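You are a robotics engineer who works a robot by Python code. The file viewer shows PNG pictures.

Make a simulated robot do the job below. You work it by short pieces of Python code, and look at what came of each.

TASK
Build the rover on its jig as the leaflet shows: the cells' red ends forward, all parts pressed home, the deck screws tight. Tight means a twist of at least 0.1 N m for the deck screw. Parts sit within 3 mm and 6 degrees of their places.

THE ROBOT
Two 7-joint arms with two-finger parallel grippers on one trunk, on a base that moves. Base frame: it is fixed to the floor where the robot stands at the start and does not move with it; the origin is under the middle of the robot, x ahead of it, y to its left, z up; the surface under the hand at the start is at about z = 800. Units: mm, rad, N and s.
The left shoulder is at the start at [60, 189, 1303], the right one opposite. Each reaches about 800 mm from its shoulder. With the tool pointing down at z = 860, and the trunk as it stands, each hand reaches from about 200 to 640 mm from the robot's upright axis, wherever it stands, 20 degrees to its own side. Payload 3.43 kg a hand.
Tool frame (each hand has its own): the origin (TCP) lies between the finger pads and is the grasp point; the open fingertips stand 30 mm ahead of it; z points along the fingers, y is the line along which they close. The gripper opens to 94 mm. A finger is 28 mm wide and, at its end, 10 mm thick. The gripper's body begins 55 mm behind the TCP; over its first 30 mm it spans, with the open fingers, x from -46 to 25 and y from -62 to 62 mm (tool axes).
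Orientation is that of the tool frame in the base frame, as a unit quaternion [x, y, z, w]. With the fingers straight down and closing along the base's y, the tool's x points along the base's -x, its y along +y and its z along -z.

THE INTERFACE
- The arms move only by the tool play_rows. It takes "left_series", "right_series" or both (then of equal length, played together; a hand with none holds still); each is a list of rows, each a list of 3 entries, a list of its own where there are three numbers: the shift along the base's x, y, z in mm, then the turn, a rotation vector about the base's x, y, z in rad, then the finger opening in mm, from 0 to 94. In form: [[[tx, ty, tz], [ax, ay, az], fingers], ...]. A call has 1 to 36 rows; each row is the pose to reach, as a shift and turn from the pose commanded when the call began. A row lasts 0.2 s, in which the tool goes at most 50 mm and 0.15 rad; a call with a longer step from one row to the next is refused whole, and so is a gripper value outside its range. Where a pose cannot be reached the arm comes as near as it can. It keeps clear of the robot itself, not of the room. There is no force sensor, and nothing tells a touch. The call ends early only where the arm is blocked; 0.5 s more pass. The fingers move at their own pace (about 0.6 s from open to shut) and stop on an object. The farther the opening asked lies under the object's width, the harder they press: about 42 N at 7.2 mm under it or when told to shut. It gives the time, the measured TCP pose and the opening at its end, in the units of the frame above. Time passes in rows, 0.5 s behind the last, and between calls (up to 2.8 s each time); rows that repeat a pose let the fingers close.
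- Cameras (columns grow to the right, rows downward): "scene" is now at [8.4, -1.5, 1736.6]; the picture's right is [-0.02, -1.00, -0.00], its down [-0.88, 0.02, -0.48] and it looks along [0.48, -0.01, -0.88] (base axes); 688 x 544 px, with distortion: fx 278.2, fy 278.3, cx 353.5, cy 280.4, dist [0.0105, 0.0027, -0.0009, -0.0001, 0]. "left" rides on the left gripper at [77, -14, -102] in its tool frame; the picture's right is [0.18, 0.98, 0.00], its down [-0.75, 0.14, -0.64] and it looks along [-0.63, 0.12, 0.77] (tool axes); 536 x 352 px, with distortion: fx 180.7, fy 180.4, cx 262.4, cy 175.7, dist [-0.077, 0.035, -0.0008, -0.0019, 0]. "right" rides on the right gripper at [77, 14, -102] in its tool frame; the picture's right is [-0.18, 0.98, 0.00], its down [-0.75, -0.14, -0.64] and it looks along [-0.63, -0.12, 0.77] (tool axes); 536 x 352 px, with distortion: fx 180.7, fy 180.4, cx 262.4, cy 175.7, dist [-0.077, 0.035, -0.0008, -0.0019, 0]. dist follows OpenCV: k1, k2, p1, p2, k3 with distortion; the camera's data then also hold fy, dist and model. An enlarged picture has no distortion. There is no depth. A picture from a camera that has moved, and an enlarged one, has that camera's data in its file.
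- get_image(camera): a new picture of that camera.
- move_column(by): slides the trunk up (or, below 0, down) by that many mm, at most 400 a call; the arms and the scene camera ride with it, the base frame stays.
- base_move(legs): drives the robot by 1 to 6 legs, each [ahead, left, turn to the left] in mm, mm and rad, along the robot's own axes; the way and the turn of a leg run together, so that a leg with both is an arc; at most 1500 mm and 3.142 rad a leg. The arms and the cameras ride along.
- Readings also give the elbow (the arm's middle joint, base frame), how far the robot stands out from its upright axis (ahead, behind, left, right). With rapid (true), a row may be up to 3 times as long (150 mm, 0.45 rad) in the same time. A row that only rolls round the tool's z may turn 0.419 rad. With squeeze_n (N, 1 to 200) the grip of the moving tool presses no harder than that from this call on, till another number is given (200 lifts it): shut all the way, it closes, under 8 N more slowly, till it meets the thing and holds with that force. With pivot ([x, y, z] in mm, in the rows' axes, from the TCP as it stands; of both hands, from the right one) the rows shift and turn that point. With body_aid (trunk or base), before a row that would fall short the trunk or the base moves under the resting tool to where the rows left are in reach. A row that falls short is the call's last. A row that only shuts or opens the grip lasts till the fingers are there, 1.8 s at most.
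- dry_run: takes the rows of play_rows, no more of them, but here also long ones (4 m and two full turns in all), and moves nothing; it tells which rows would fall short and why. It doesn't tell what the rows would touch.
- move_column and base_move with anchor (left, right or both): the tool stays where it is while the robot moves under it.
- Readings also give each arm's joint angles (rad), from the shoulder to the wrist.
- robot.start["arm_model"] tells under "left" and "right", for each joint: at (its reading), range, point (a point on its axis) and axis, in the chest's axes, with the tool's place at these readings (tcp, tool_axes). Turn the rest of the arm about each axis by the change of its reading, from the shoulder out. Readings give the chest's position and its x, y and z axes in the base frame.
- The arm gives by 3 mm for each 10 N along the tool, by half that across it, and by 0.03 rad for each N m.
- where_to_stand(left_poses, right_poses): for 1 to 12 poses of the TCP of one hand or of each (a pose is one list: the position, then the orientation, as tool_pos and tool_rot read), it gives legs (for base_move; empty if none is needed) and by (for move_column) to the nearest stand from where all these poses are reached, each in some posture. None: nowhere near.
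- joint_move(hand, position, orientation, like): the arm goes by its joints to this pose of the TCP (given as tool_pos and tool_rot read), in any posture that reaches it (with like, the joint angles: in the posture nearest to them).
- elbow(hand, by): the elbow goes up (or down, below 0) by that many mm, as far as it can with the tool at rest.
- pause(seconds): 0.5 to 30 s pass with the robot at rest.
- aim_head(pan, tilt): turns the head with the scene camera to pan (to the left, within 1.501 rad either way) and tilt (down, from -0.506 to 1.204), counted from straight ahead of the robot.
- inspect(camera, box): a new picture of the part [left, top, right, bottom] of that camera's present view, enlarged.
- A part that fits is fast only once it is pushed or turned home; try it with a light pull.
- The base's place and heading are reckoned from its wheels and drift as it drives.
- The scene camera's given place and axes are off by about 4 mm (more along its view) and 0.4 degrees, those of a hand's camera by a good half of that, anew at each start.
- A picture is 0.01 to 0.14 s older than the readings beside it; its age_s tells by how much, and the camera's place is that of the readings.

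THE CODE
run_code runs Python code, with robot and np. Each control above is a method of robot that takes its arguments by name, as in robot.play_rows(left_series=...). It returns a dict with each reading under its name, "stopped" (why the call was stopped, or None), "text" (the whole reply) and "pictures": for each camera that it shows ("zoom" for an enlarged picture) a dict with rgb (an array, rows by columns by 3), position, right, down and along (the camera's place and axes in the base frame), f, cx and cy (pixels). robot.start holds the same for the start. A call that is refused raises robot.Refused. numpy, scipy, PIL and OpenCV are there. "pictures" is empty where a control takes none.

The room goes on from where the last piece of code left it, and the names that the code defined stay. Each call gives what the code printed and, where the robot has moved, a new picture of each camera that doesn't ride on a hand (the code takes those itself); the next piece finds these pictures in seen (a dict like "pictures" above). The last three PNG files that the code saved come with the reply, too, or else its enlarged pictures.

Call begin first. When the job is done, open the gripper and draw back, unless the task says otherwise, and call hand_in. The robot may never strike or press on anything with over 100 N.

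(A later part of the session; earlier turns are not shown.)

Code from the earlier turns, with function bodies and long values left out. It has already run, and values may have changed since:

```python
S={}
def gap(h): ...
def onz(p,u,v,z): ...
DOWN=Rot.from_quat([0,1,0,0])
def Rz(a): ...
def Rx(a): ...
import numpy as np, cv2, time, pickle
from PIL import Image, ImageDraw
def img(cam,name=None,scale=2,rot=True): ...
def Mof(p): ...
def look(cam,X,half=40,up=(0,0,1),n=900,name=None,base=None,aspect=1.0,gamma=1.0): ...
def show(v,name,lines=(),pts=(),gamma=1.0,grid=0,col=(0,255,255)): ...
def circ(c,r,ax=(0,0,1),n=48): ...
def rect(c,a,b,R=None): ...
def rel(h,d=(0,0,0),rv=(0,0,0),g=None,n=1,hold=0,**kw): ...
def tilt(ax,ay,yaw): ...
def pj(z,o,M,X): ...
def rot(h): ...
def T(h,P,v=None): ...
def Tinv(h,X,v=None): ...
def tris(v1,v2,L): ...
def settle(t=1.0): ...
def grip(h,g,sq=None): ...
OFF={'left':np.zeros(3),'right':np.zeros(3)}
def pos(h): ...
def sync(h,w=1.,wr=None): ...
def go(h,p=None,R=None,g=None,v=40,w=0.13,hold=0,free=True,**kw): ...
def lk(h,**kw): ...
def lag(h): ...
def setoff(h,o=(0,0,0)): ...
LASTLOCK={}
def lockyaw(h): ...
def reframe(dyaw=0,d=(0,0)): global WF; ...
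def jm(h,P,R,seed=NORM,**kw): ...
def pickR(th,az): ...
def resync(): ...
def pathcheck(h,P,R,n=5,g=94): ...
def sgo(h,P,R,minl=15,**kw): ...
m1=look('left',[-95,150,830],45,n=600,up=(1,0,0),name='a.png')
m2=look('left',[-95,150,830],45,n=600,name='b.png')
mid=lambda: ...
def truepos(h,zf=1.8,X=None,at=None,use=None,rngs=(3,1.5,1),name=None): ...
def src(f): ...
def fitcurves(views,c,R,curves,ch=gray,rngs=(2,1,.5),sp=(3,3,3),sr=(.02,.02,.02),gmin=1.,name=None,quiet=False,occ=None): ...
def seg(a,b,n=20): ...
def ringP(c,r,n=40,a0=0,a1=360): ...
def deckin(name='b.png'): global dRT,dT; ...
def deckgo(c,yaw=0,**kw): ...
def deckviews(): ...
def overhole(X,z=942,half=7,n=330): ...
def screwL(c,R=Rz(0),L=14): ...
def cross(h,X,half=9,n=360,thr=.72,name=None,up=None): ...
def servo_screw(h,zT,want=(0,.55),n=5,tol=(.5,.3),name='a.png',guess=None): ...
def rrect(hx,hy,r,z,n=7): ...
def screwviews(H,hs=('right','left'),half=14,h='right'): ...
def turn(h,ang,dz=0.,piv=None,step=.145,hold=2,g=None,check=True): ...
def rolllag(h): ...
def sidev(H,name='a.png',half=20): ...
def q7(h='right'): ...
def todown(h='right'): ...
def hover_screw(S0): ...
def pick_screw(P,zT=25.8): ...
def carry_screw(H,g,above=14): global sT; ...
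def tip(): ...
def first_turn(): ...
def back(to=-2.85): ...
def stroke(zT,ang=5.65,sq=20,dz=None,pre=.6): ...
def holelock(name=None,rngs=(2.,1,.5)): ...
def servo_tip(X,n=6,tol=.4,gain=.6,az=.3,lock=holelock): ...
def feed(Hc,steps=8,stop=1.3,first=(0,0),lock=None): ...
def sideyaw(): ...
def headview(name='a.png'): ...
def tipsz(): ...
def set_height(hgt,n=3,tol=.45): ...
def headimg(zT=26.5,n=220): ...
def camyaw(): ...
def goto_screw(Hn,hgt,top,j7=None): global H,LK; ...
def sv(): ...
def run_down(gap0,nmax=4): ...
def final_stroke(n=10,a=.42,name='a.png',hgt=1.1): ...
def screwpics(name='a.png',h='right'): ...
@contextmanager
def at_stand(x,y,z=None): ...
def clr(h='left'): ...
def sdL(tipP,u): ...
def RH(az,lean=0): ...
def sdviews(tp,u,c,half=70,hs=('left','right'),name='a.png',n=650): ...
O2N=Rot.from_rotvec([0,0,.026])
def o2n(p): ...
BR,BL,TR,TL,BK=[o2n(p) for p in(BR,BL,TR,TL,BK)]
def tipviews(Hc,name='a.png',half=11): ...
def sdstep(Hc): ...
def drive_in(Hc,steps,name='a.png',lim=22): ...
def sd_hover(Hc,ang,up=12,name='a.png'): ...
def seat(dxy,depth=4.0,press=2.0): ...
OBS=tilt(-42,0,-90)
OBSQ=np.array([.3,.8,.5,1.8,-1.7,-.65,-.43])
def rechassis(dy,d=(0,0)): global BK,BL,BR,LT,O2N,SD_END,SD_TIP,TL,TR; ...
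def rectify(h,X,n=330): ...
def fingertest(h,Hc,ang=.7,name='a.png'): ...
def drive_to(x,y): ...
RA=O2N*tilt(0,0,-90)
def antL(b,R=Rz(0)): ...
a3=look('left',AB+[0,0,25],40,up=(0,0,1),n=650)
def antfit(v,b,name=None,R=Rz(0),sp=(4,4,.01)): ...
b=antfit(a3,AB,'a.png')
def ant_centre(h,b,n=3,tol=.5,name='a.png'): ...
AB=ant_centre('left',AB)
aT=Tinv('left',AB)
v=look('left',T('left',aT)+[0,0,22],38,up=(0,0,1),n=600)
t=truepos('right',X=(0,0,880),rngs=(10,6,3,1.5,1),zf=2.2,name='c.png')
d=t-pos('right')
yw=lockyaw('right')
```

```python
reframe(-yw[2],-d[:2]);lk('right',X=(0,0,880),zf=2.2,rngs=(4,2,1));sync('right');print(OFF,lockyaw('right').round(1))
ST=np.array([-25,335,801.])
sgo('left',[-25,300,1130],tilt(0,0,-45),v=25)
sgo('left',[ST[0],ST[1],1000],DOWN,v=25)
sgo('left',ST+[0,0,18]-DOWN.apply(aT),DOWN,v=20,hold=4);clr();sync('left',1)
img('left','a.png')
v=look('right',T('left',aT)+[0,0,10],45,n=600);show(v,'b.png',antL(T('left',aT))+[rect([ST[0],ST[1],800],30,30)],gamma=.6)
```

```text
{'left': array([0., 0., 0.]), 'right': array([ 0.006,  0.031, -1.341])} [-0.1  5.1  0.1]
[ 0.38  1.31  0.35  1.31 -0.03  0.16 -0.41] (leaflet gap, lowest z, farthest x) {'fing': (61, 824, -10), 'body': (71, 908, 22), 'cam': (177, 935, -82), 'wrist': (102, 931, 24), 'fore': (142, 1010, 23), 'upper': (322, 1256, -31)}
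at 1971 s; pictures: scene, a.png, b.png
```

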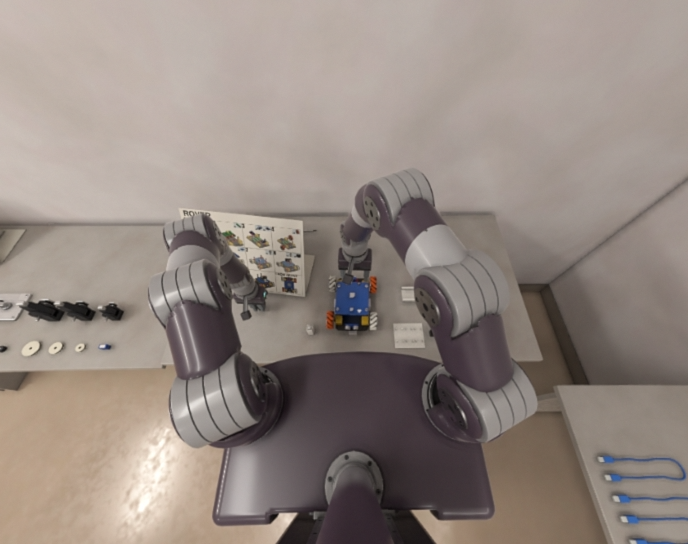

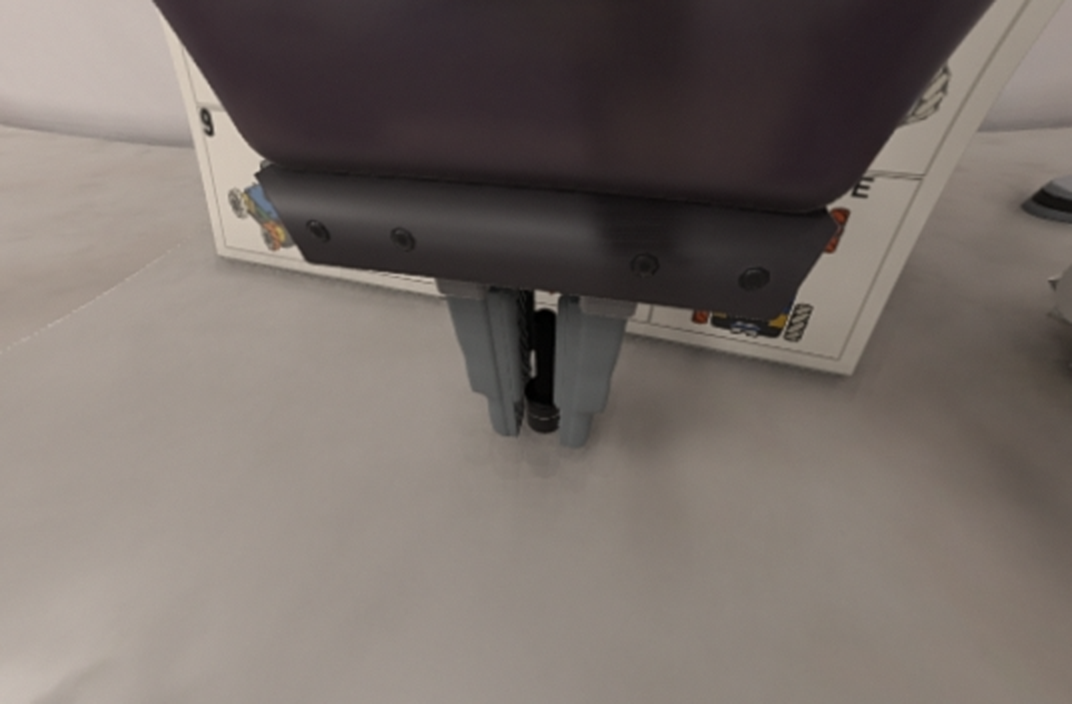

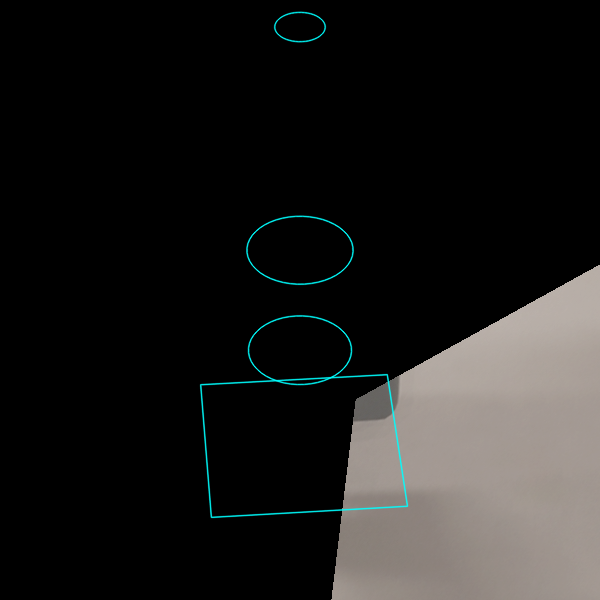

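```python
rel('left',(0,0,-13),n=4,hold=3);sync('left',1)
for i in range(8):
    rel('left',(0,0,-1.5),hold=2);print(T('left',aT).round(1),lag('left').round(1))
    if lag('left')[2]>1.3: break
ST=T('left',aT);rel('left',(0,0,lag('left')[2]*.5),hold=1)
grip('left',36);rel('left',(0,0,80),n=6,hold=3)
v=look('left',ST+[0,0,25],40,up=(0,0,1),n=500);ST=antfit(v,ST,'a.png')
sgo('left',[-60,360,1000],pickR(35,8),g=94,v=25,hold=4)
def leafview(h,u0,u1,w0,w1,n=1300,name='b.png'):
    P=lambda a,b:(1-b)*((1-a)*BL+a*BR)+b*((1-a)*TL+a*TR)
    c=P((u0+u1)/2,(w0+w1)/2);half=np.linalg.norm(P(u1,w0)-P(u0,w0))/2*1.35;v=look(h,c,half,n=1500)
    H_=int(n*(w1-w0)*303/((u1-u0)*422));a,b=np.meshgrid(np.linspace(u0,u1,n),np.linspace(w1,w0,H_));Q=P(a.reshape(-1,1),b.reshape(-1,1))
    uv=pj(v,v['position'],Mof(v),Q)[0].reshape(H_,n,2).astype(np.float32);Image.fromarray((255*(cv2.remap(v['rgb'],uv[...,0],uv[...,1],cv2.INTER_CUBIC)/255.)**.8).astype(np.uint8)).save(name)
leafview('left',0,.55,0,.36,name='b.png');leafview('left',.47,1,0,.62,name='c.png',n=1100)
```

```text
[-23.7 334.8 804.8] [0.9 0.5 0.7]
[-23.8 334.8 803.9] [0.8 0.5 1.3]
grip left 36 -> 35.9
fit [-24.85 334.2  803.89] rot mrad [-0.  0.  0.] n 112 res 0.03
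at 1980 s; pictures: scene, a.png, b.png, c.png
```

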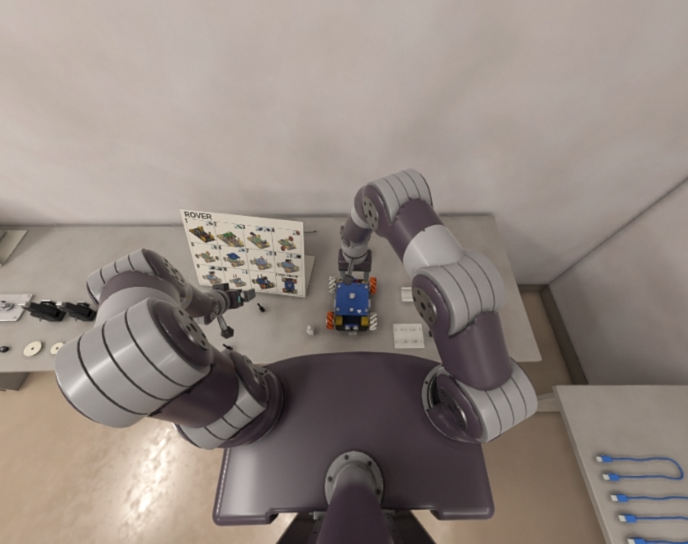

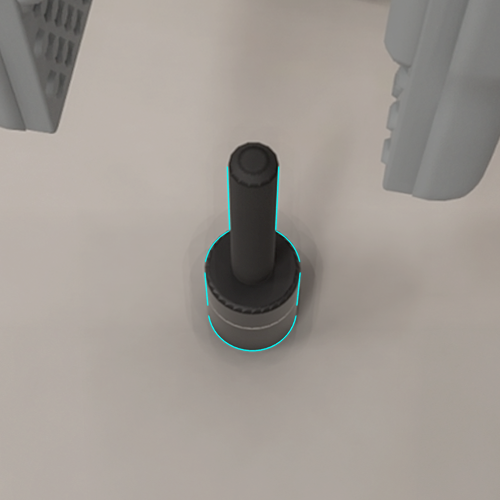

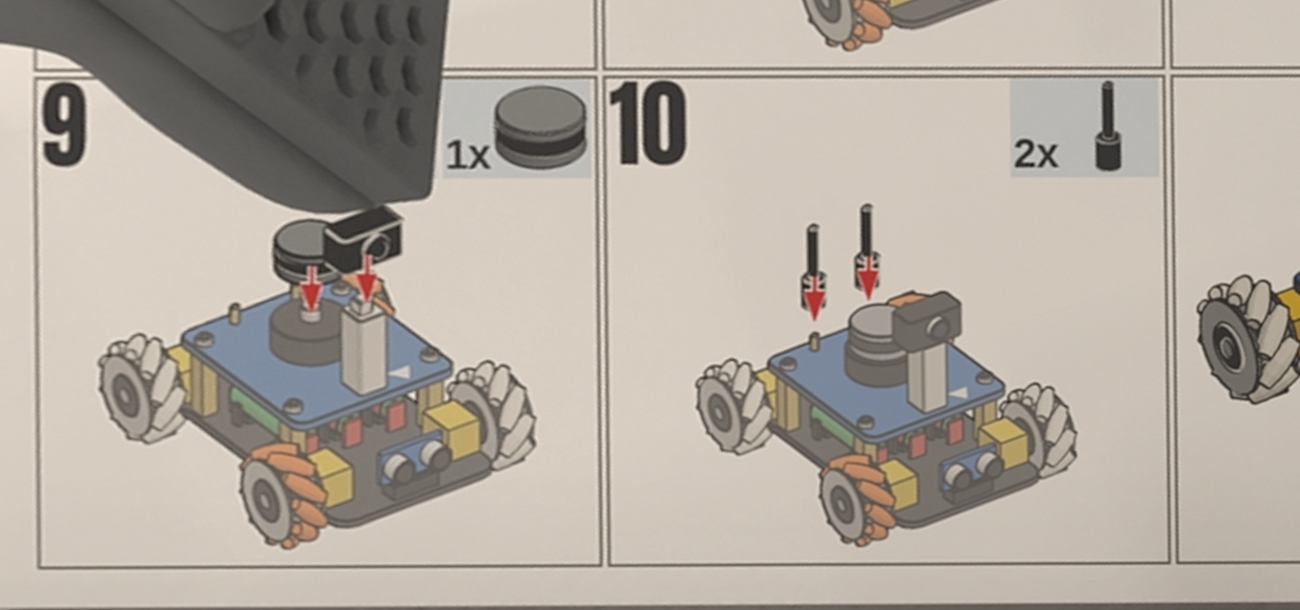

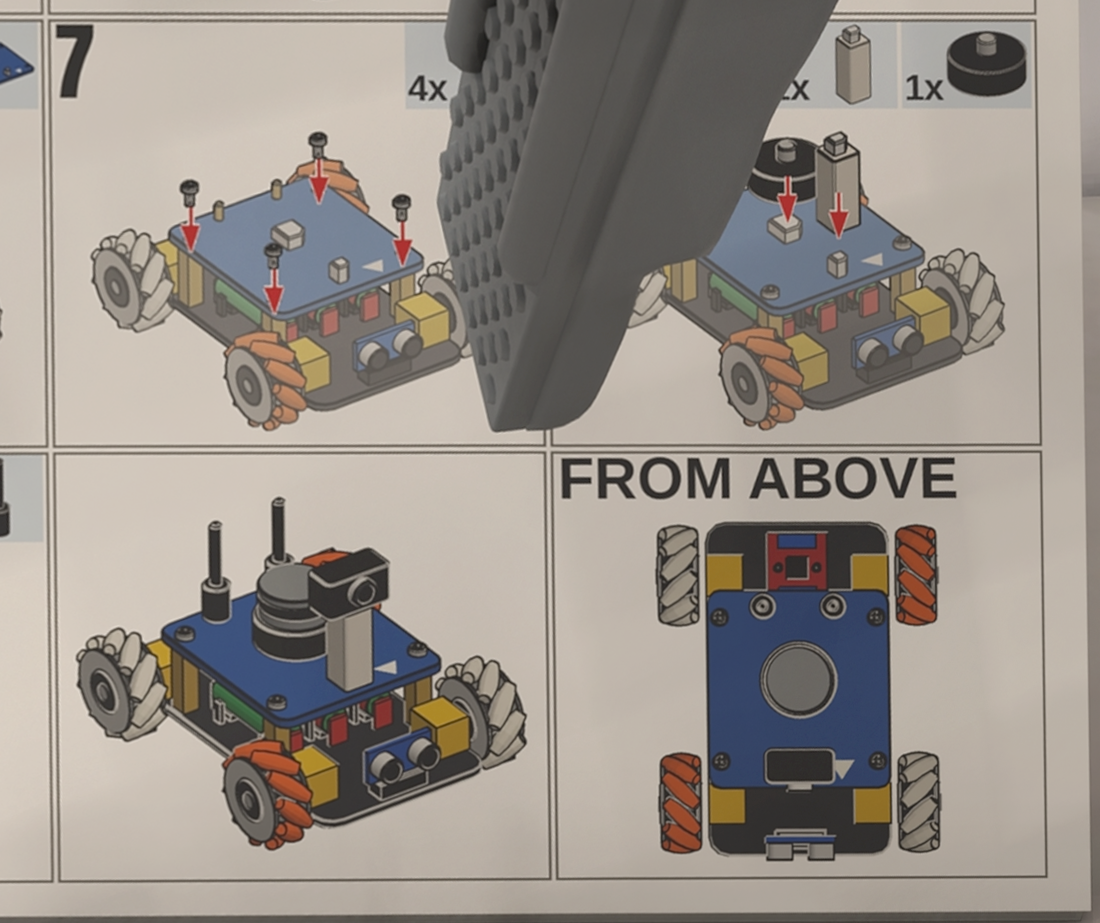

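```python
sgo('left',[-80,380,1060],tilt(0,0,0),v=30)
M0=o2n([-95.5,145.4,854]);print(M0)
go('right',[M0[0]+10,M0[1],960],DOWN,g=50,v=30,hold=5);print(S['right_joint angles'])
m1=look('right',M0,30,up=(1,0,0),n=700)
RM=Rz(89)*DOWN
go('right',[M0[0],M0[1],925],RM,v=25,hold=5);print(S['right_joint angles'])
m2=look('right',M0-[0,0,10],35,up=(0,1,0),n=700)
Image.fromarray(np.hstack([show(m1,None,gamma=.9),show(m2,None,gamma=.9)])).save('a.png')
```

```text
STOPPED/SHORT None ["left hand out of reach, approached as far as the arm can: row 4 (row 4: the arm can't take that pose from this posture; short by 4.0 mm and 0.035 rad)"]
Traceback (most recent call last):
  File "code246", line 1, in <module>
    sgo('left',[-80,380,1060],tilt(0,0,0),v=30)
    ~~~^^^^^^^^^^^^^^^^^^^^^^^^^^^^^^^^^^^^^^^^
  File "code80", line 12, in sgo
    return go(h,P,R,**kw)
  File "code44", line 19, in go
    if S['bad']: raise RuntimeError('move stopped')
                 ^^^^^^^^^^^^^^^^^^^^^^^^^^^^^^^^^^
RuntimeError: move stopped
at 1981 s; pictures: scene
```

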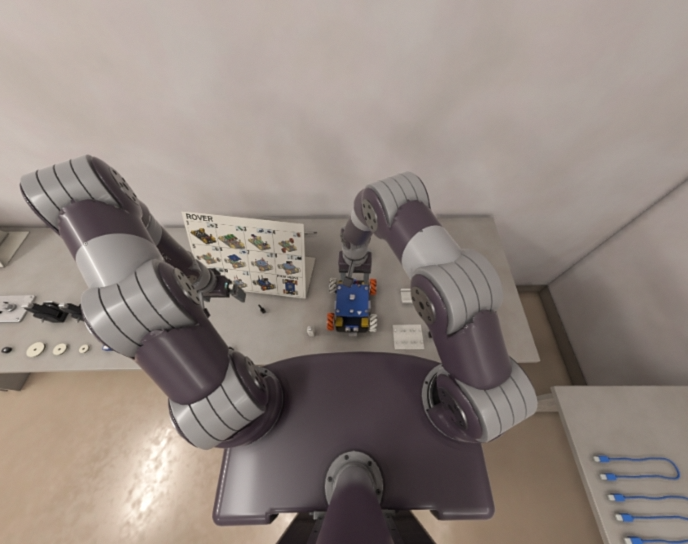

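```python
resync();print(pos('left').round(),S['left_joint angles']);clr()
M0=o2n([-95.5,145.4,854]);print(M0)
go('right',[M0[0]+10,M0[1],960],DOWN,g=50,v=30,hold=5);print(S['right_joint angles'])
m1=look('right',M0,30,up=(1,0,0),n=700)
RM=Rz(89)*DOWN
go('right',[M0[0],M0[1],925],RM,v=25,hold=5);print(S['right_joint angles'])
m2=look('right',M0-[0,0,10],35,up=(0,1,0),n=700)
Image.fromarray(np.hstack([show(m1,None,gamma=.9),show(m2,None,gamma=.9)])).save('a.png')
```

```text
[ -75.  377. 1047.] [0.59, 0.75, 0.302, 1.951, 1.527, 0.086, -2.14]
[ 0.59  0.75  0.3   1.95  1.53  0.09 -2.14] (leaflet gap, lowest z, farthest x) {'fing': (195, 1015, -55), 'body': (223, 1097, -36), 'cam': (323, 1112, -144), 'wrist': (261, 1122, -47), 'fore': (311, 1200, -59), 'upper': (512, 1400, -101)}
[-102.367  140.65   854.   ]
[-0.869, 1.066, 0.421, 1.279, 0.002, 0.374, 0.927]
[-0.883, 1.159, 0.428, 1.204, 0.007, 0.347, -0.62]
at 1988 s; pictures: scene, a.png
```

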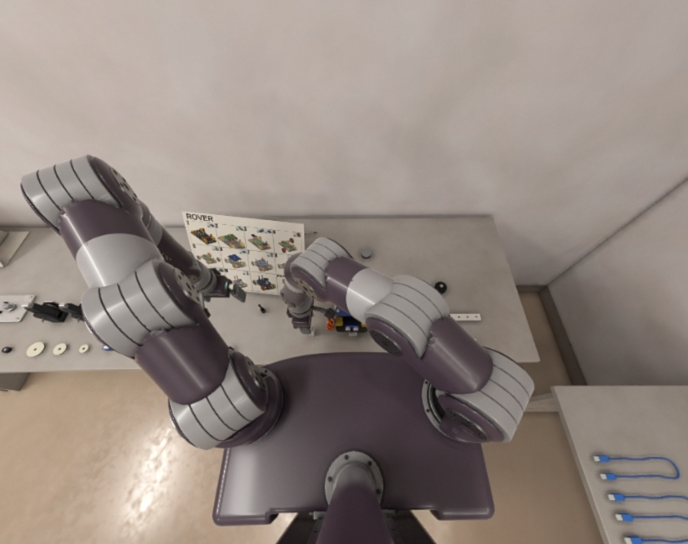

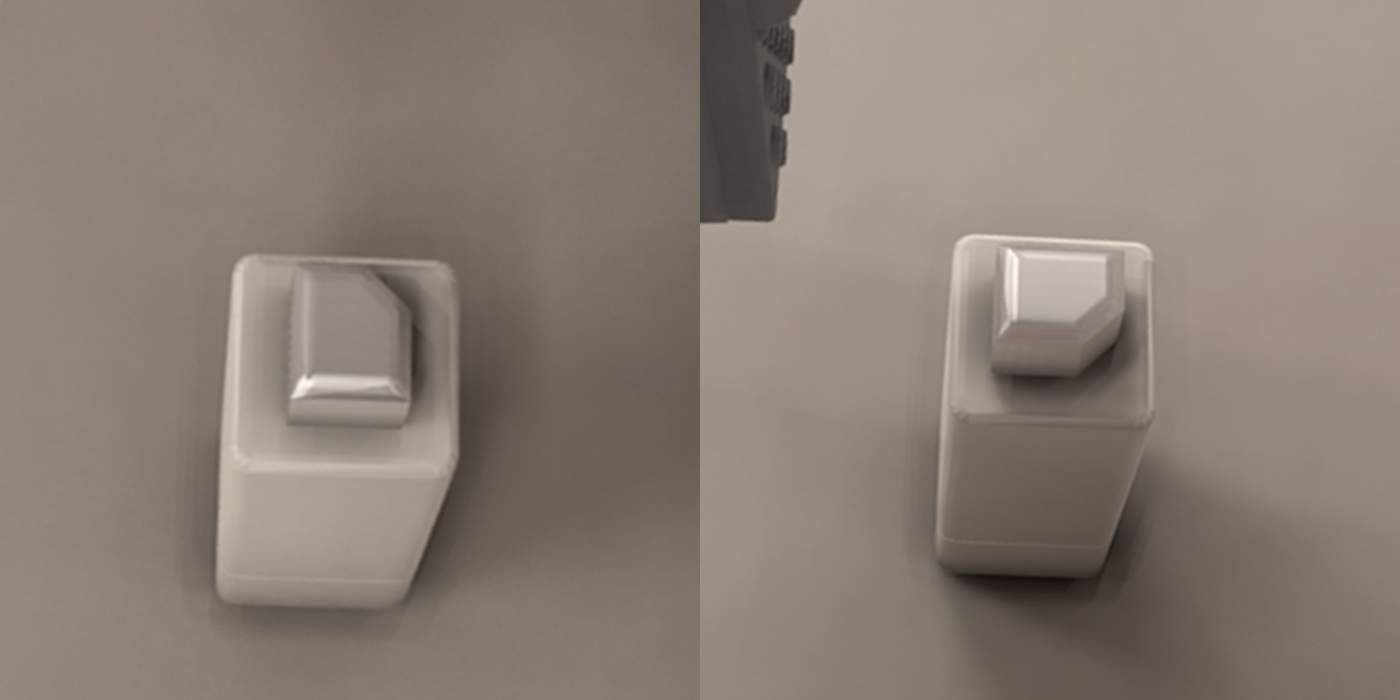

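```python
X=tris(m1,m2,[((232,255),(453,245)),((458,262),(457,425)),((460,470),(250,418)),((232,470),(254,235)),((309,373),(316,257)),((309,268),(407,259))])
c=X[:4].mean(0);e=(X[0]+X[1]-X[2]-X[3])/2;f=(X[0]+X[3]-X[1]-X[2])/2;print(c,np.linalg.norm(e),np.linalg.norm(f),np.degrees(np.arctan2(e[1],e[0])),np.degrees(np.arctan2(-f[0],f[1])))
print(onz(m2,320,575,801),onz(m1,310,607,801))
```

```text
[-92.12 150.6  848.48] 0.23
[-92.53 130.69 849.93] 0.01
[-112.12  130.73  850.49] 0.26
[-112.17  150.37  849.54] 0.15
[-106.35  144.21  858.28] 0.38
[-97.55 144.17 858.98] 0.69
[-102.234  140.6    849.607] 19.840603574723794 19.811592168201198 0.27902155802441625 -0.5285254368611382
[-102.343  129.756  801.   ] [-112.678  140.779  801.   ]
at 1988 s; pictures: none, as the robot has not moved
```

```python
MB=np.array([-102.2,140.6,800.6]);RM=Rz(90)*DOWN
MASTC=[seg([-8,s*10,49.3],[8,s*10,49.3],12) for s in(1,-1)]+[seg([s*10,-8,49.3],[s*10,8,49.3],12) for s in(1,-1)]
def mastL(b,R): return [rect(b+R.apply([0,0,z]),20,20,R) for z in(0,49.3)]+[rect(b+R.apply([0,0,57]),10,12,R)]+[np.array([b+R.apply([a*10,c*10,0]),b+R.apply([a*10,c*10,49.3])]) for a in(1,-1) for c in(1,-1)]
sync('right',1);go('right',MB+[0,0,59]-RM.apply([0,.55,0]),RM,g=40,v=12,hold=4)
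Rm=Rz(-90)*Rz(180)
Rm=Rz(90)
for i in range(3):
    v=look('right',MB+[0,0,40],32,up=(0,1,0),n=700)
    b,Rm=fitcurves([v],MB,Rm,MASTC+[seg([-10,-8,.3],[-10,8,.3],12)],rngs=(2.5,1.2,.6),sp=(4,4,.5),sr=(1e-4,1e-4,.03),name='a.png');MB=b
    g=Tinv('right',b);print(g.round(2));e=g[:2]-[0,.55]
    if abs(e[1])<.5 and abs(e[0])<1.5 or i==2: break
    d=rot('right').apply([*e,0]);d[2]=0;rel('right',d*.8,hold=3)
```

```text
fit [-102.13  141.65  800.91] rot mrad [  -0.    0. 1558.] n 52 res 0.04
[ 0.23 -0.53 59.42]
fit [-102.13  141.95  800.87] rot mrad [  -0.     0.  1555.4] n 55 res 0.04
[-0.85  1.   58.64]
at 1991 s; pictures: scene, a.png
```

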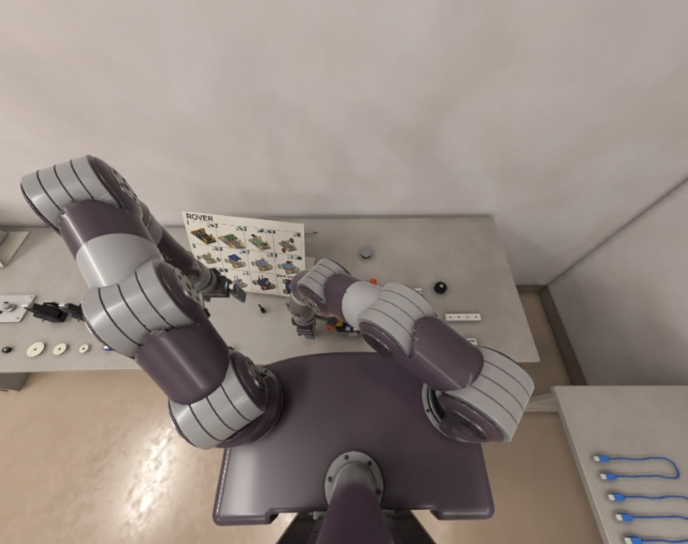

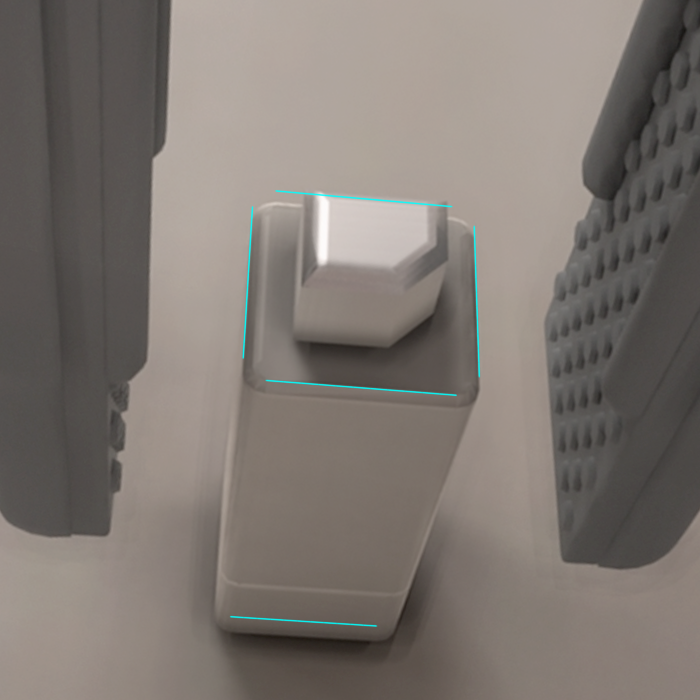

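```python
import inspect as _insp
print(pos('right'), gap('right'), pos('left'), gap('left'))
v=img('right','r.png')
```

```text
[-101.063  141.093  859.506] 40.5 [ -75.2    377.211 1046.12 ] 93.7
at 1991 s; pictures: r.png
```

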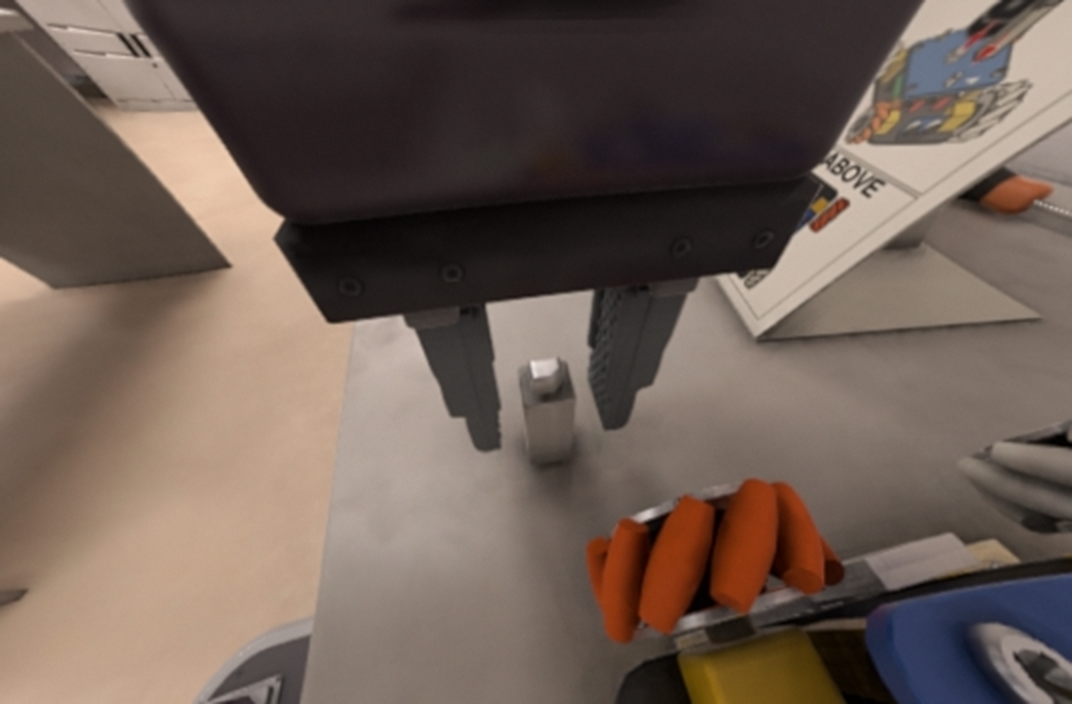

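```python
print(Tinv('right',MB))
grip('right',0,sq=10); print(gap('right'), pos('right'), lag('right'))
grip('right',0,sq=200); print(gap('right'), pos('right'), lag('right'))
Xm=T('right',[0,0,30])
v=look('right',Xm,half=40,n=900)
show(v,'a.png',lines=mastL(T('right',[0.0,0.55,58.6]),rot('right')*DOWN.inv()*Rz(-90)) if False else ())
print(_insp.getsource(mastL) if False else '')
print(MASTC)
```

```text
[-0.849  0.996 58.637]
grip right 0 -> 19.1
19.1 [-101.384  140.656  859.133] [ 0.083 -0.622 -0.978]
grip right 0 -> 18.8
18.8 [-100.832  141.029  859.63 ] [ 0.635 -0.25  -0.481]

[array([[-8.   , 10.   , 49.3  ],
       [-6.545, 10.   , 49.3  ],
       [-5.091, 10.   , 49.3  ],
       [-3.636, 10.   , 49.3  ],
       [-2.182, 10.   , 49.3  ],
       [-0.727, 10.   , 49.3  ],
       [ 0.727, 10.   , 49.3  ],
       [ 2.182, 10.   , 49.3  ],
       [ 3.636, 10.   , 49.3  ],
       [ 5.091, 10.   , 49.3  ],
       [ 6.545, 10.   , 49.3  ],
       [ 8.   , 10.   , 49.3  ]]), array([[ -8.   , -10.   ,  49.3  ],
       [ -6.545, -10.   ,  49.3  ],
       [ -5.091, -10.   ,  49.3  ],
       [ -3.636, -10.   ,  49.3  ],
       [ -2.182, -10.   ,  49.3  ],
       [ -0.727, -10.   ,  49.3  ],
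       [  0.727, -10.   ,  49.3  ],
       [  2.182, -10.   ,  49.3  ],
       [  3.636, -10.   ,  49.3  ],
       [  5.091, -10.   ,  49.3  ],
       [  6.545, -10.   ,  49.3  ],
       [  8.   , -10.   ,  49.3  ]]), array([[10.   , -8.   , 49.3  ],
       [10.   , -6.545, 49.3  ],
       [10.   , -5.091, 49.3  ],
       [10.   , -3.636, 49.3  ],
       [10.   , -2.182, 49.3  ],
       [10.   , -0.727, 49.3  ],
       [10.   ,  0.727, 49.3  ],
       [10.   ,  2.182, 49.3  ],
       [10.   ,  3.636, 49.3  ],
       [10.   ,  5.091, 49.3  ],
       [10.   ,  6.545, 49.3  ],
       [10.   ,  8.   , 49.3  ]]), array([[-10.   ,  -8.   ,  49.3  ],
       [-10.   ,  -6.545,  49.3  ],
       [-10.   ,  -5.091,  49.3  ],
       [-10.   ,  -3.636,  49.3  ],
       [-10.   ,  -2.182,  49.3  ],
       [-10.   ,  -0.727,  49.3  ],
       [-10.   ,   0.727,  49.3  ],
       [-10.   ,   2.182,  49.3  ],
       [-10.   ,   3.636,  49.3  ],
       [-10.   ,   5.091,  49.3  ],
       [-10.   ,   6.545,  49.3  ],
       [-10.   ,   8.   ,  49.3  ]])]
at 1995 s; pictures: scene, a.png
```

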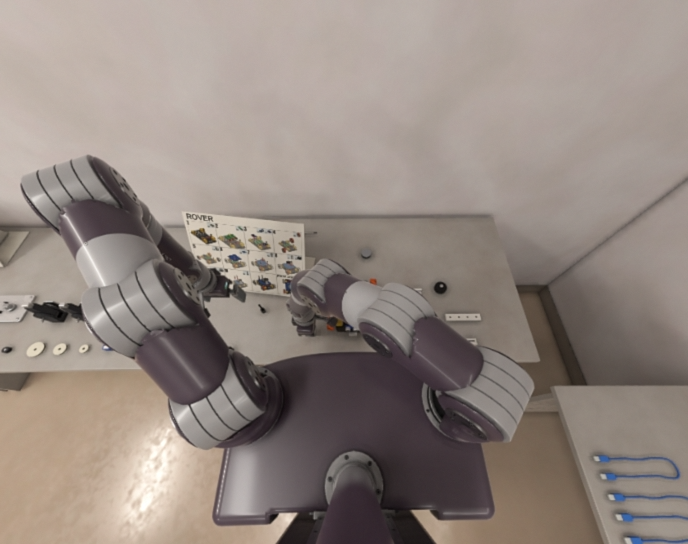

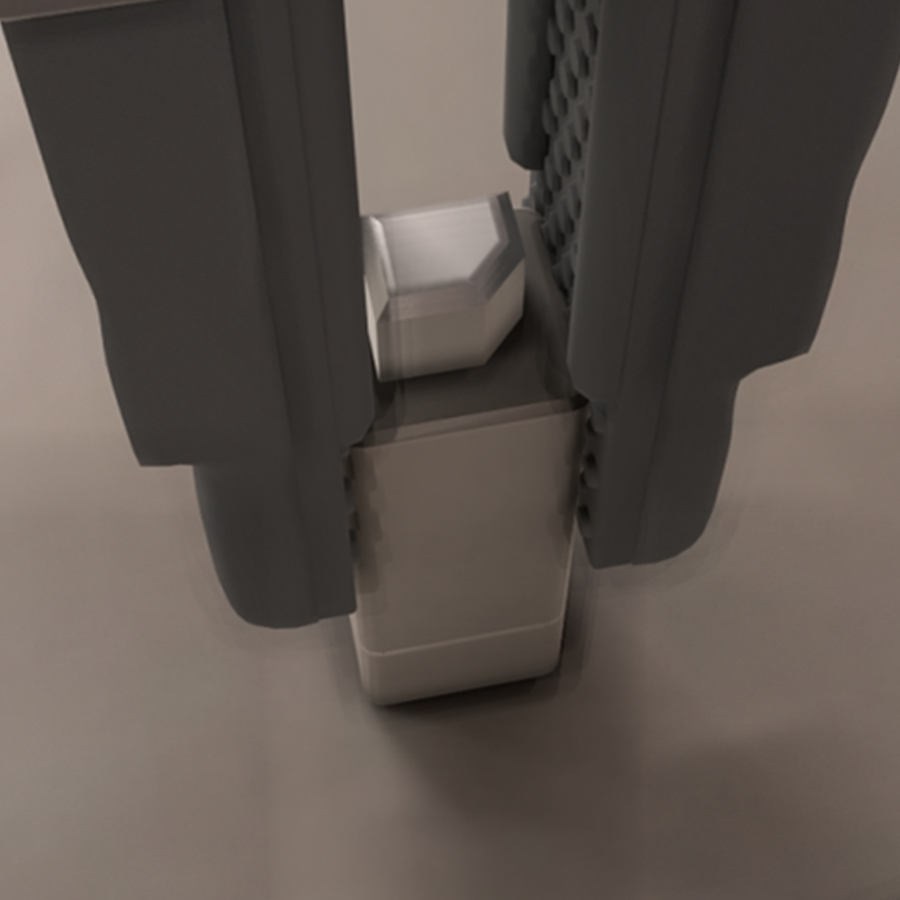

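```python
go('right',pos('right')+[0,0,30],RM,v=20)
go('right',[-101,141,1000],RM,v=40)
print(pos('right'),gap('right'),q7('right'))
Rt=Rx(40)*RM
print(Rt.apply([0,0,1]))
go('right',[-90,20,1030],RM,v=40)
print(q7('right'))
go('right',[-90,20,1030],Rt,v=40)
print(pos('right'),q7('right'))
r=jm('left',[-110,260,1050],OBS,seed=OBSQ)
print(pos('left'),q7('left'))
v=img('left','l.png')
```

```text
[-102.615  136.418 1000.025] 18.8 -0.627
[-0.     0.643 -0.766]
-0.838
[ -89.09    20.429 1029.138] -2.656
jm [ 0.65  0.99  0.13  1.93 -2.34 -0.79  0.09] 0.0
left [-110.168  259.414 1049.358] z [ 0.002 -0.671 -0.741] y [ 1.     0.003 -0.   ] gap 93.7 q [ 0.649  0.459  1.164  1.185  0.661  0.977 -2.836]
[-110.168  259.414 1049.358] -2.836
at 2005 s; pictures: scene, l.png
```

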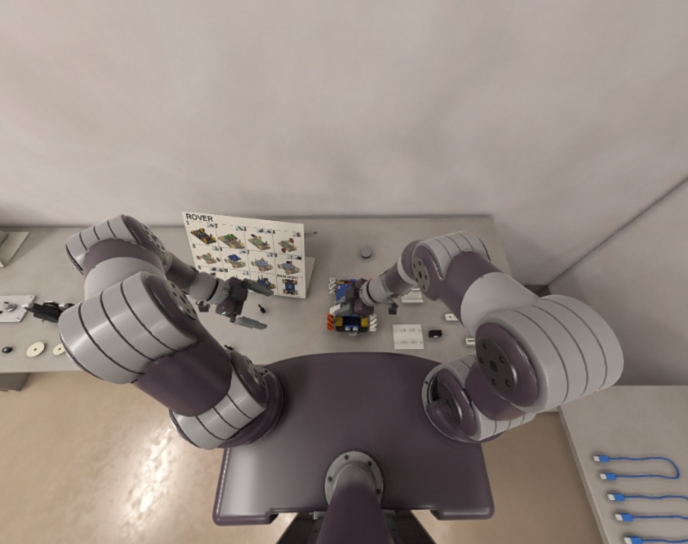

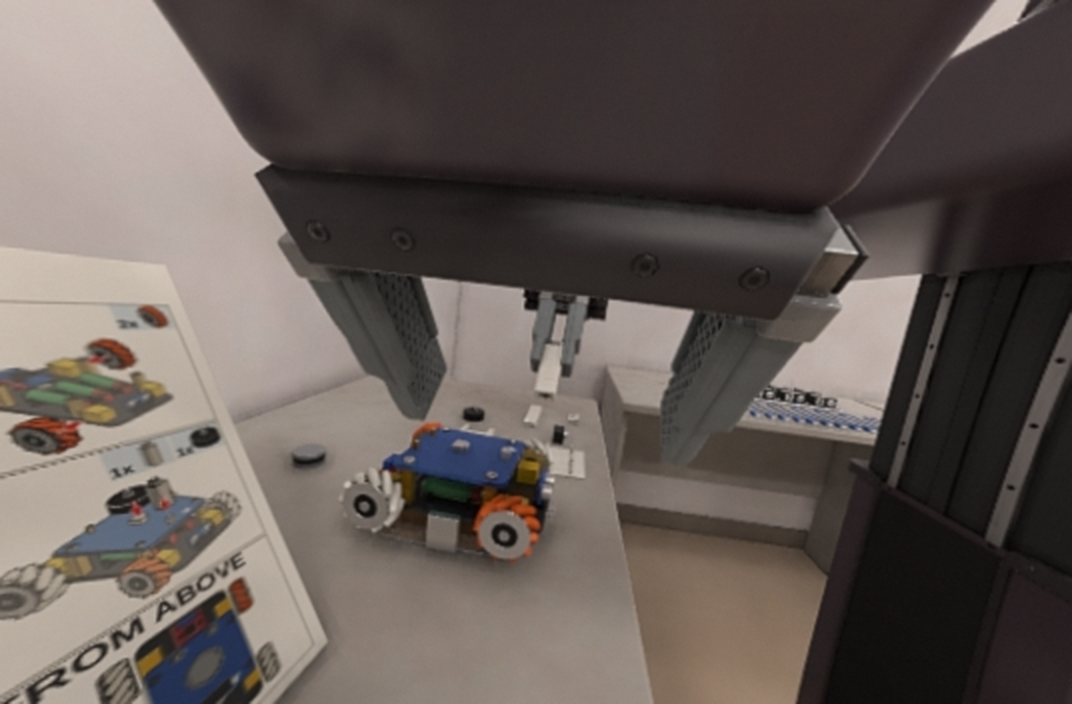

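```python
sgo('left',[-90,170,955],tilt(-50,0,-90))
mT=np.array([0.0,0.55,58.6])
Xb=T('right',mT); print(Xb,pos('left'),q7('left'))
v=look('left',Xb,half=30,n=900)
show(v,'a.png',gamma=0.7)
```

```text
[-90.586  57.754 983.611] [-89.018 171.213 957.527] -2.974
at 2007 s; pictures: scene, a.png
```

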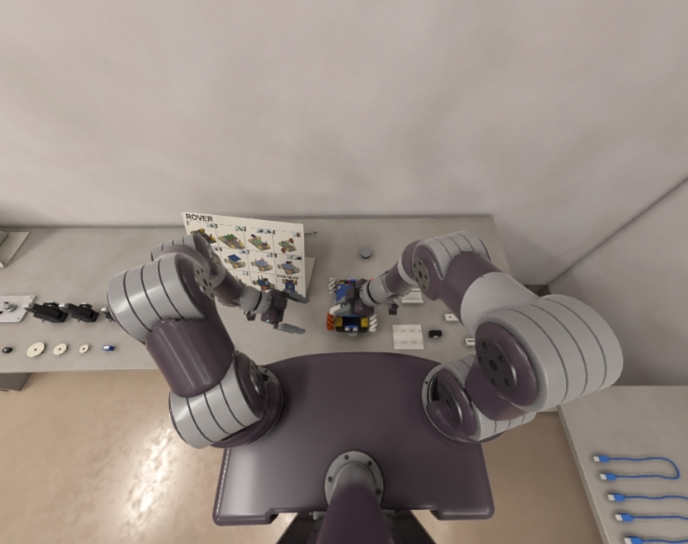

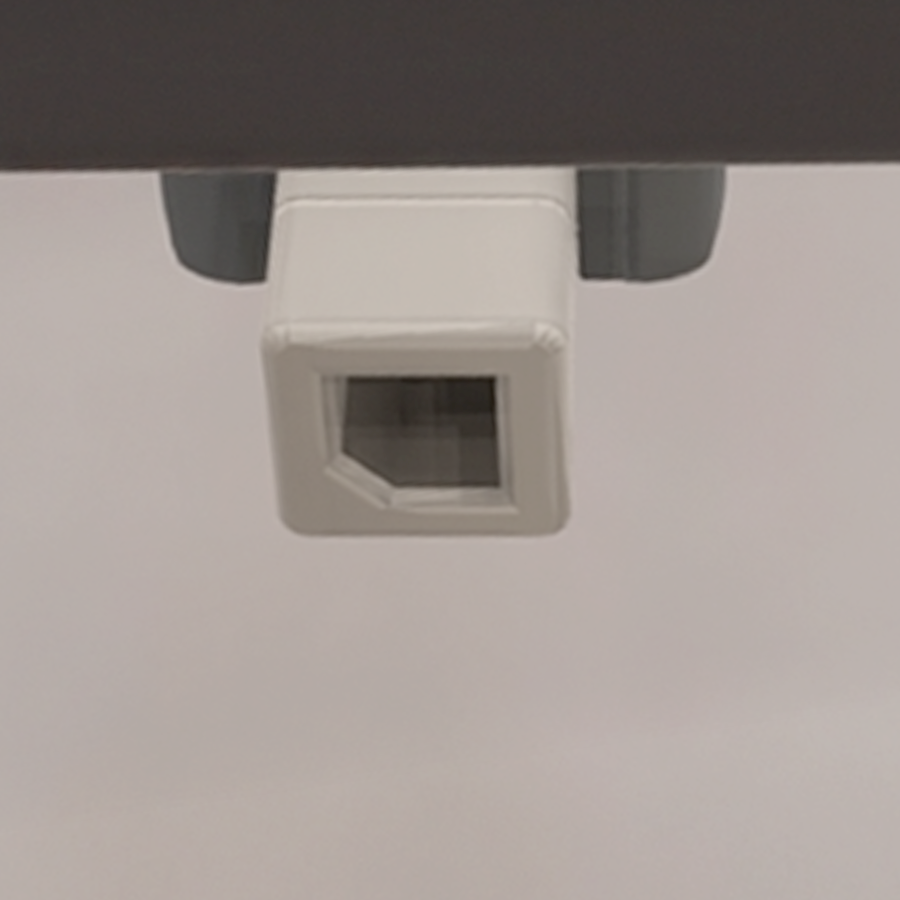

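```python
go('right',[-90,20,1030],RM,v=40)
go('right',[-48,0,990],DOWN,v=40)
sgo('left',[-48,190,930],OBS)
sgo('left',[-48,175,905],OBS)
PEG=np.array([-47.7,-0.1,886.9])
go('right',PEG+[0,-0.55,58.6+20],DOWN,v=20)
settle(0.5)
print(pos('right'),q7('right'),S['right_joints'] if 'right_joints' in S else '')
def boxL(c,R,sx,sy,z0,z1):
    cs=np.array([[1,1],[1,-1],[-1,-1],[-1,1],[1,1]])*[sx/2,sy/2]
    out=[]
    for z in (z0,z1):
        out.append(c+R.apply(np.c_[cs,np.full(5,z)]))
    for k in range(4):
        out.append(c+R.apply(np.array([[*cs[k],z0],[*cs[k],z1]])))
    return out
I0=Rz(0)
def mastview(name='a.png'):
    Xb=T('right',mT); Rm=rot('right')*DOWN.inv()
    L=boxL(Xb,Rm,20,20,0,50)+boxL(PEG,I0,10.1,10.2,0,11)
    v1=look('right',PEG+[0,0,14],half=28,n=700); show(v1,'a.png',lines=L,gamma=0.8)
    v2=look('left',PEG+[0,0,14],half=28,n=700); show(v2,'b.png',lines=L,gamma=0.8)
    print('base',Xb-PEG, Rm.as_rotvec()*1000)
    return v1,v2
v1,v2=mastview()
```

```text
[-47.147  -2.502 964.564] 1.012 
base [ 2.531 -1.959 19.097] [ -1.913 -33.826   5.958]
at 2014 s; pictures: scene, a.png, b.png
```

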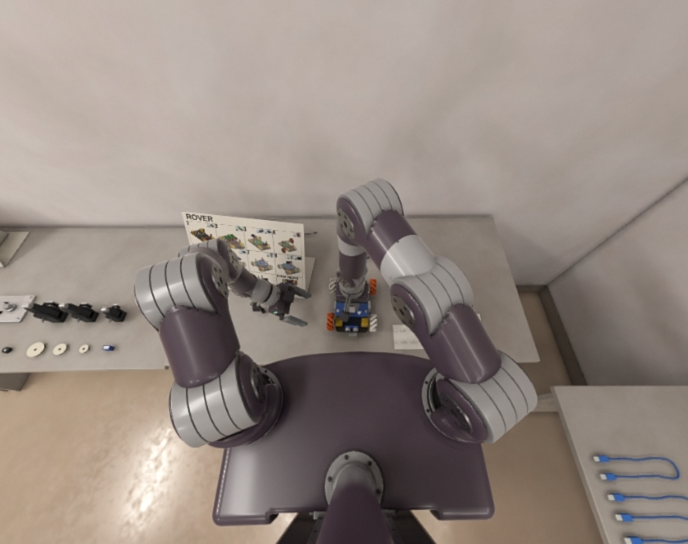

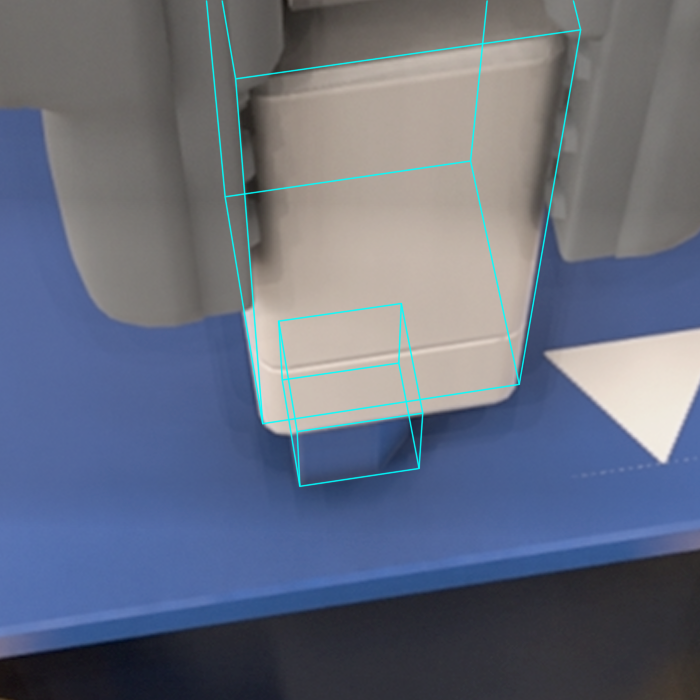

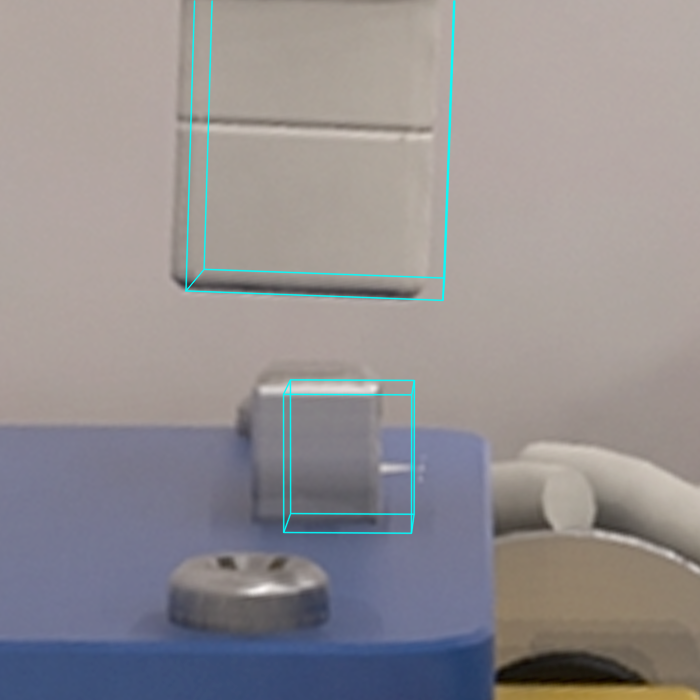

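```python
print([k for k in S.keys()])
for k in S:
    if 'joint' in k or 'elbow' in k or 'chest' in k: print(k,S[k])
print(S['text'])
am=robot.start['arm_model']['right']
print(am if not isinstance(am,dict) else {k:(v if k!='joints' else [j['range'] for j in v]) for k,v in am.items()})
```

```text
['stopped', 'clock', 'left_tool_pos', 'left_tool_rot', 'left_finger_gap', 'left_joint angles', 'left_elbow', 'right_tool_pos', 'right_tool_rot', 'right_finger_gap', 'right_joint angles', 'right_elbow', 'trunk travel left (down, up)', 'robot x, y, heading', 'stands out', 'chest position', 'chest axes', 'head pan, tilt', 'arm_model', "left joints allow a turn about the tool's z of", "right joints allow a turn about the tool's z of", 'left hand out of reach, approached as far as the arm can', 'text', 'bad']
left_joint angles [0.344, 1.065, 1.026, 0.808, 0.951, 0.848, -2.841]
left_elbow [315.6, 208.8, 1316.8]
right_joint angles [-0.543, 1.143, 0.063, 1.859, -0.415, 0.052, 1.012]
right_elbow [398.5, -87.4, 1441.6]
chest position [75.4, -120.2, 1348.1]
chest axes [[0.9797, 0.2006, -0.002], [-0.2006, 0.9797, -0.0011], [0.0017, 0.0015, 1.0]]
left joints allow a turn about the tool's z of [0.175, -6.109]
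right joints allow a turn about the tool's z of [2.269, -4.189]
clock: 2014.0
left_tool_pos: [419.3, 126.9, 908.4]
left_tool_rot: [0.613, 0.706, -0.235, 0.267]
left_finger_gap: 93.7
left_joint angles: [0.344, 1.065, 1.026, 0.808, 0.951, 0.848, -2.843]
left_elbow: [314.6, 210.0, 1317.5]
right_tool_pos: [444.2, -47.2, 966.4]
right_tool_rot: [-0.073, 0.997, 0.001, 0.017]
right_finger_gap: 18.8
right_joint angles: [-0.541, 1.145, 0.054, 1.866, -0.407, 0.052, 1.002]
right_elbow: [392.9, -87.5, 1438.3]
right joints allow a turn about the tool's z of: [2.269, -4.189]
trunk travel left (down, up): [-921.0, 69.0]
robot x, y, heading: [75.2, -122.5, 0.2]
stands out: [455.0, 259.0, 369.0, 277.0]
chest position: [75.3, -120.2, 1348.1]
chest axes: [[0.9797, 0.2006, -0.002], [-0.2006, 0.9797, -0.0011], [0.0017, 0.0014, 1.0]]
head pan, tilt: [-0.021, 1.066]
{'at': [-0.03735, 0.01641, 0.60301, 2.21081, -0.00087, 0.31084, 0.0384], 'range': [[-2.25147, 2.25147], [-0.31416, 2.70526], [-0.45379, 1.65806], [0.03491, 2.56563], [-2.86234, 2.86234], [-2.00713, 0.95993], [-3.00197, 3.00197]], 'point': [[58.3, -188.7, -99.5], [58.1, -188.7, 0.5], [60.5, -188.6, 159.2], [180.6, -184.1, 268.6], [240.2, -181.9, 196.9], [296.8, -179.8, 21.9], [296.9, -179.8, -48.1]], 'axis': [[0.0015, -0.0001, -1.0], [-0.0374, 0.9993, -0.0002], [-0.0374, 0.9993, -0.0002], [-0.0374, 0.9993, -0.0002], [0.3076, 0.0114, -0.9515], [-0.0383, 0.9993, -0.0004], [0.0021, -0.0004, -1.0]], 'slides': [False, False, False, False, False, False, False], 'tcp': [297.2, -179.8, -183.1], 'tool_axes': [[-1.0, 0.0001, -0.0021], [0.0001, 1.0, -0.0004], [0.0021, -0.0004, -1.0]]}
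at 2014 s; pictures: none, as the robot has not moved
```

```python
go('right',[-48,0,1020],DOWN,v=40)
print(S['right_joint angles'])
r=jm('right',[-48,0,1020],DOWN,seed=np.array([-0.55,0.7,0.5,1.3,0,0.7,0.6]))
go('right',PEG+[0,-0.55,58.6+30],DOWN,v=30)
print(S['right_joint angles'],pos('right'),(rot('right')*DOWN.inv()).as_rotvec()*1000)
```

```text
[-0.541, 1.025, -0.033, 1.998, -0.175, 0.124, 0.77]
jm [-0.54  0.63  0.72  1.49 -0.    0.29  0.6 ] 0.0
right [ -47.379    0.465 1019.831] z [-0.001 -0.004 -1.   ] y [ 0.002  1.    -0.004] gap 18.8 q [-0.538  0.768  0.147  1.937 -0.009  0.291  0.609]
[-0.534, 0.881, 0.19, 1.873, -0.003, 0.192, 0.599] [-47.212  -0.993 973.721] [ 1.906 -3.084 -1.353]
at 2019 s; pictures: scene
```

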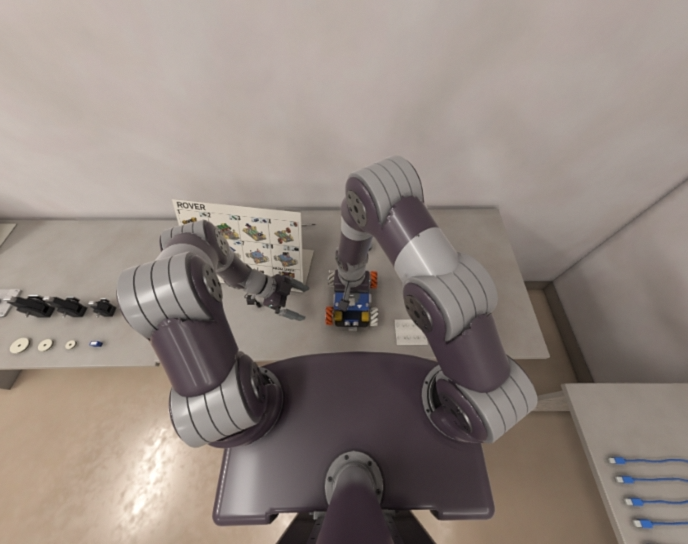

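```python
print(S['chest position'])
go('right',PEG+[0,-0.55,58.6+50],DOWN,v=30)
r=robot.move_column(by=-70,anchor='both'); print(r['stopped'], r['chest position'], r['right_joint angles'], r['left_joint angles'])
settle(0.5); resync()
print(pos('right'),pos('left'))
go('right',PEG+[0,-0.55,58.6+17],DOWN,v=20)
sgo('left',[-48,175,905],OBS)
settle(0.5)
print(S['right_joint angles'],S['left_joint angles'],S['chest position'])
v1,v2=mastview()
```

```text
[75.7, -119.7, 1292.1]
None [75.2, -120.7, 1224.8] [-0.532, 0.614, 0.202, 1.934, 0.0, 0.387, 0.595] [0.344, 0.581, 1.086, 1.161, 0.902, 0.892, -2.768]
[-47.346  -2.065 994.936] [-45.359 173.759 907.048]
[-0.534, 0.691, 0.236, 1.894, -0.002, 0.318, 0.59] [0.351, 0.576, 1.096, 1.164, 0.911, 0.887, -2.787] [75.2, -120.7, 1224.8]
base [ 0.682 -0.588 16.955] [ 0.246 -0.814  6.635]
at 2025 s; pictures: scene, a.png, b.png
```

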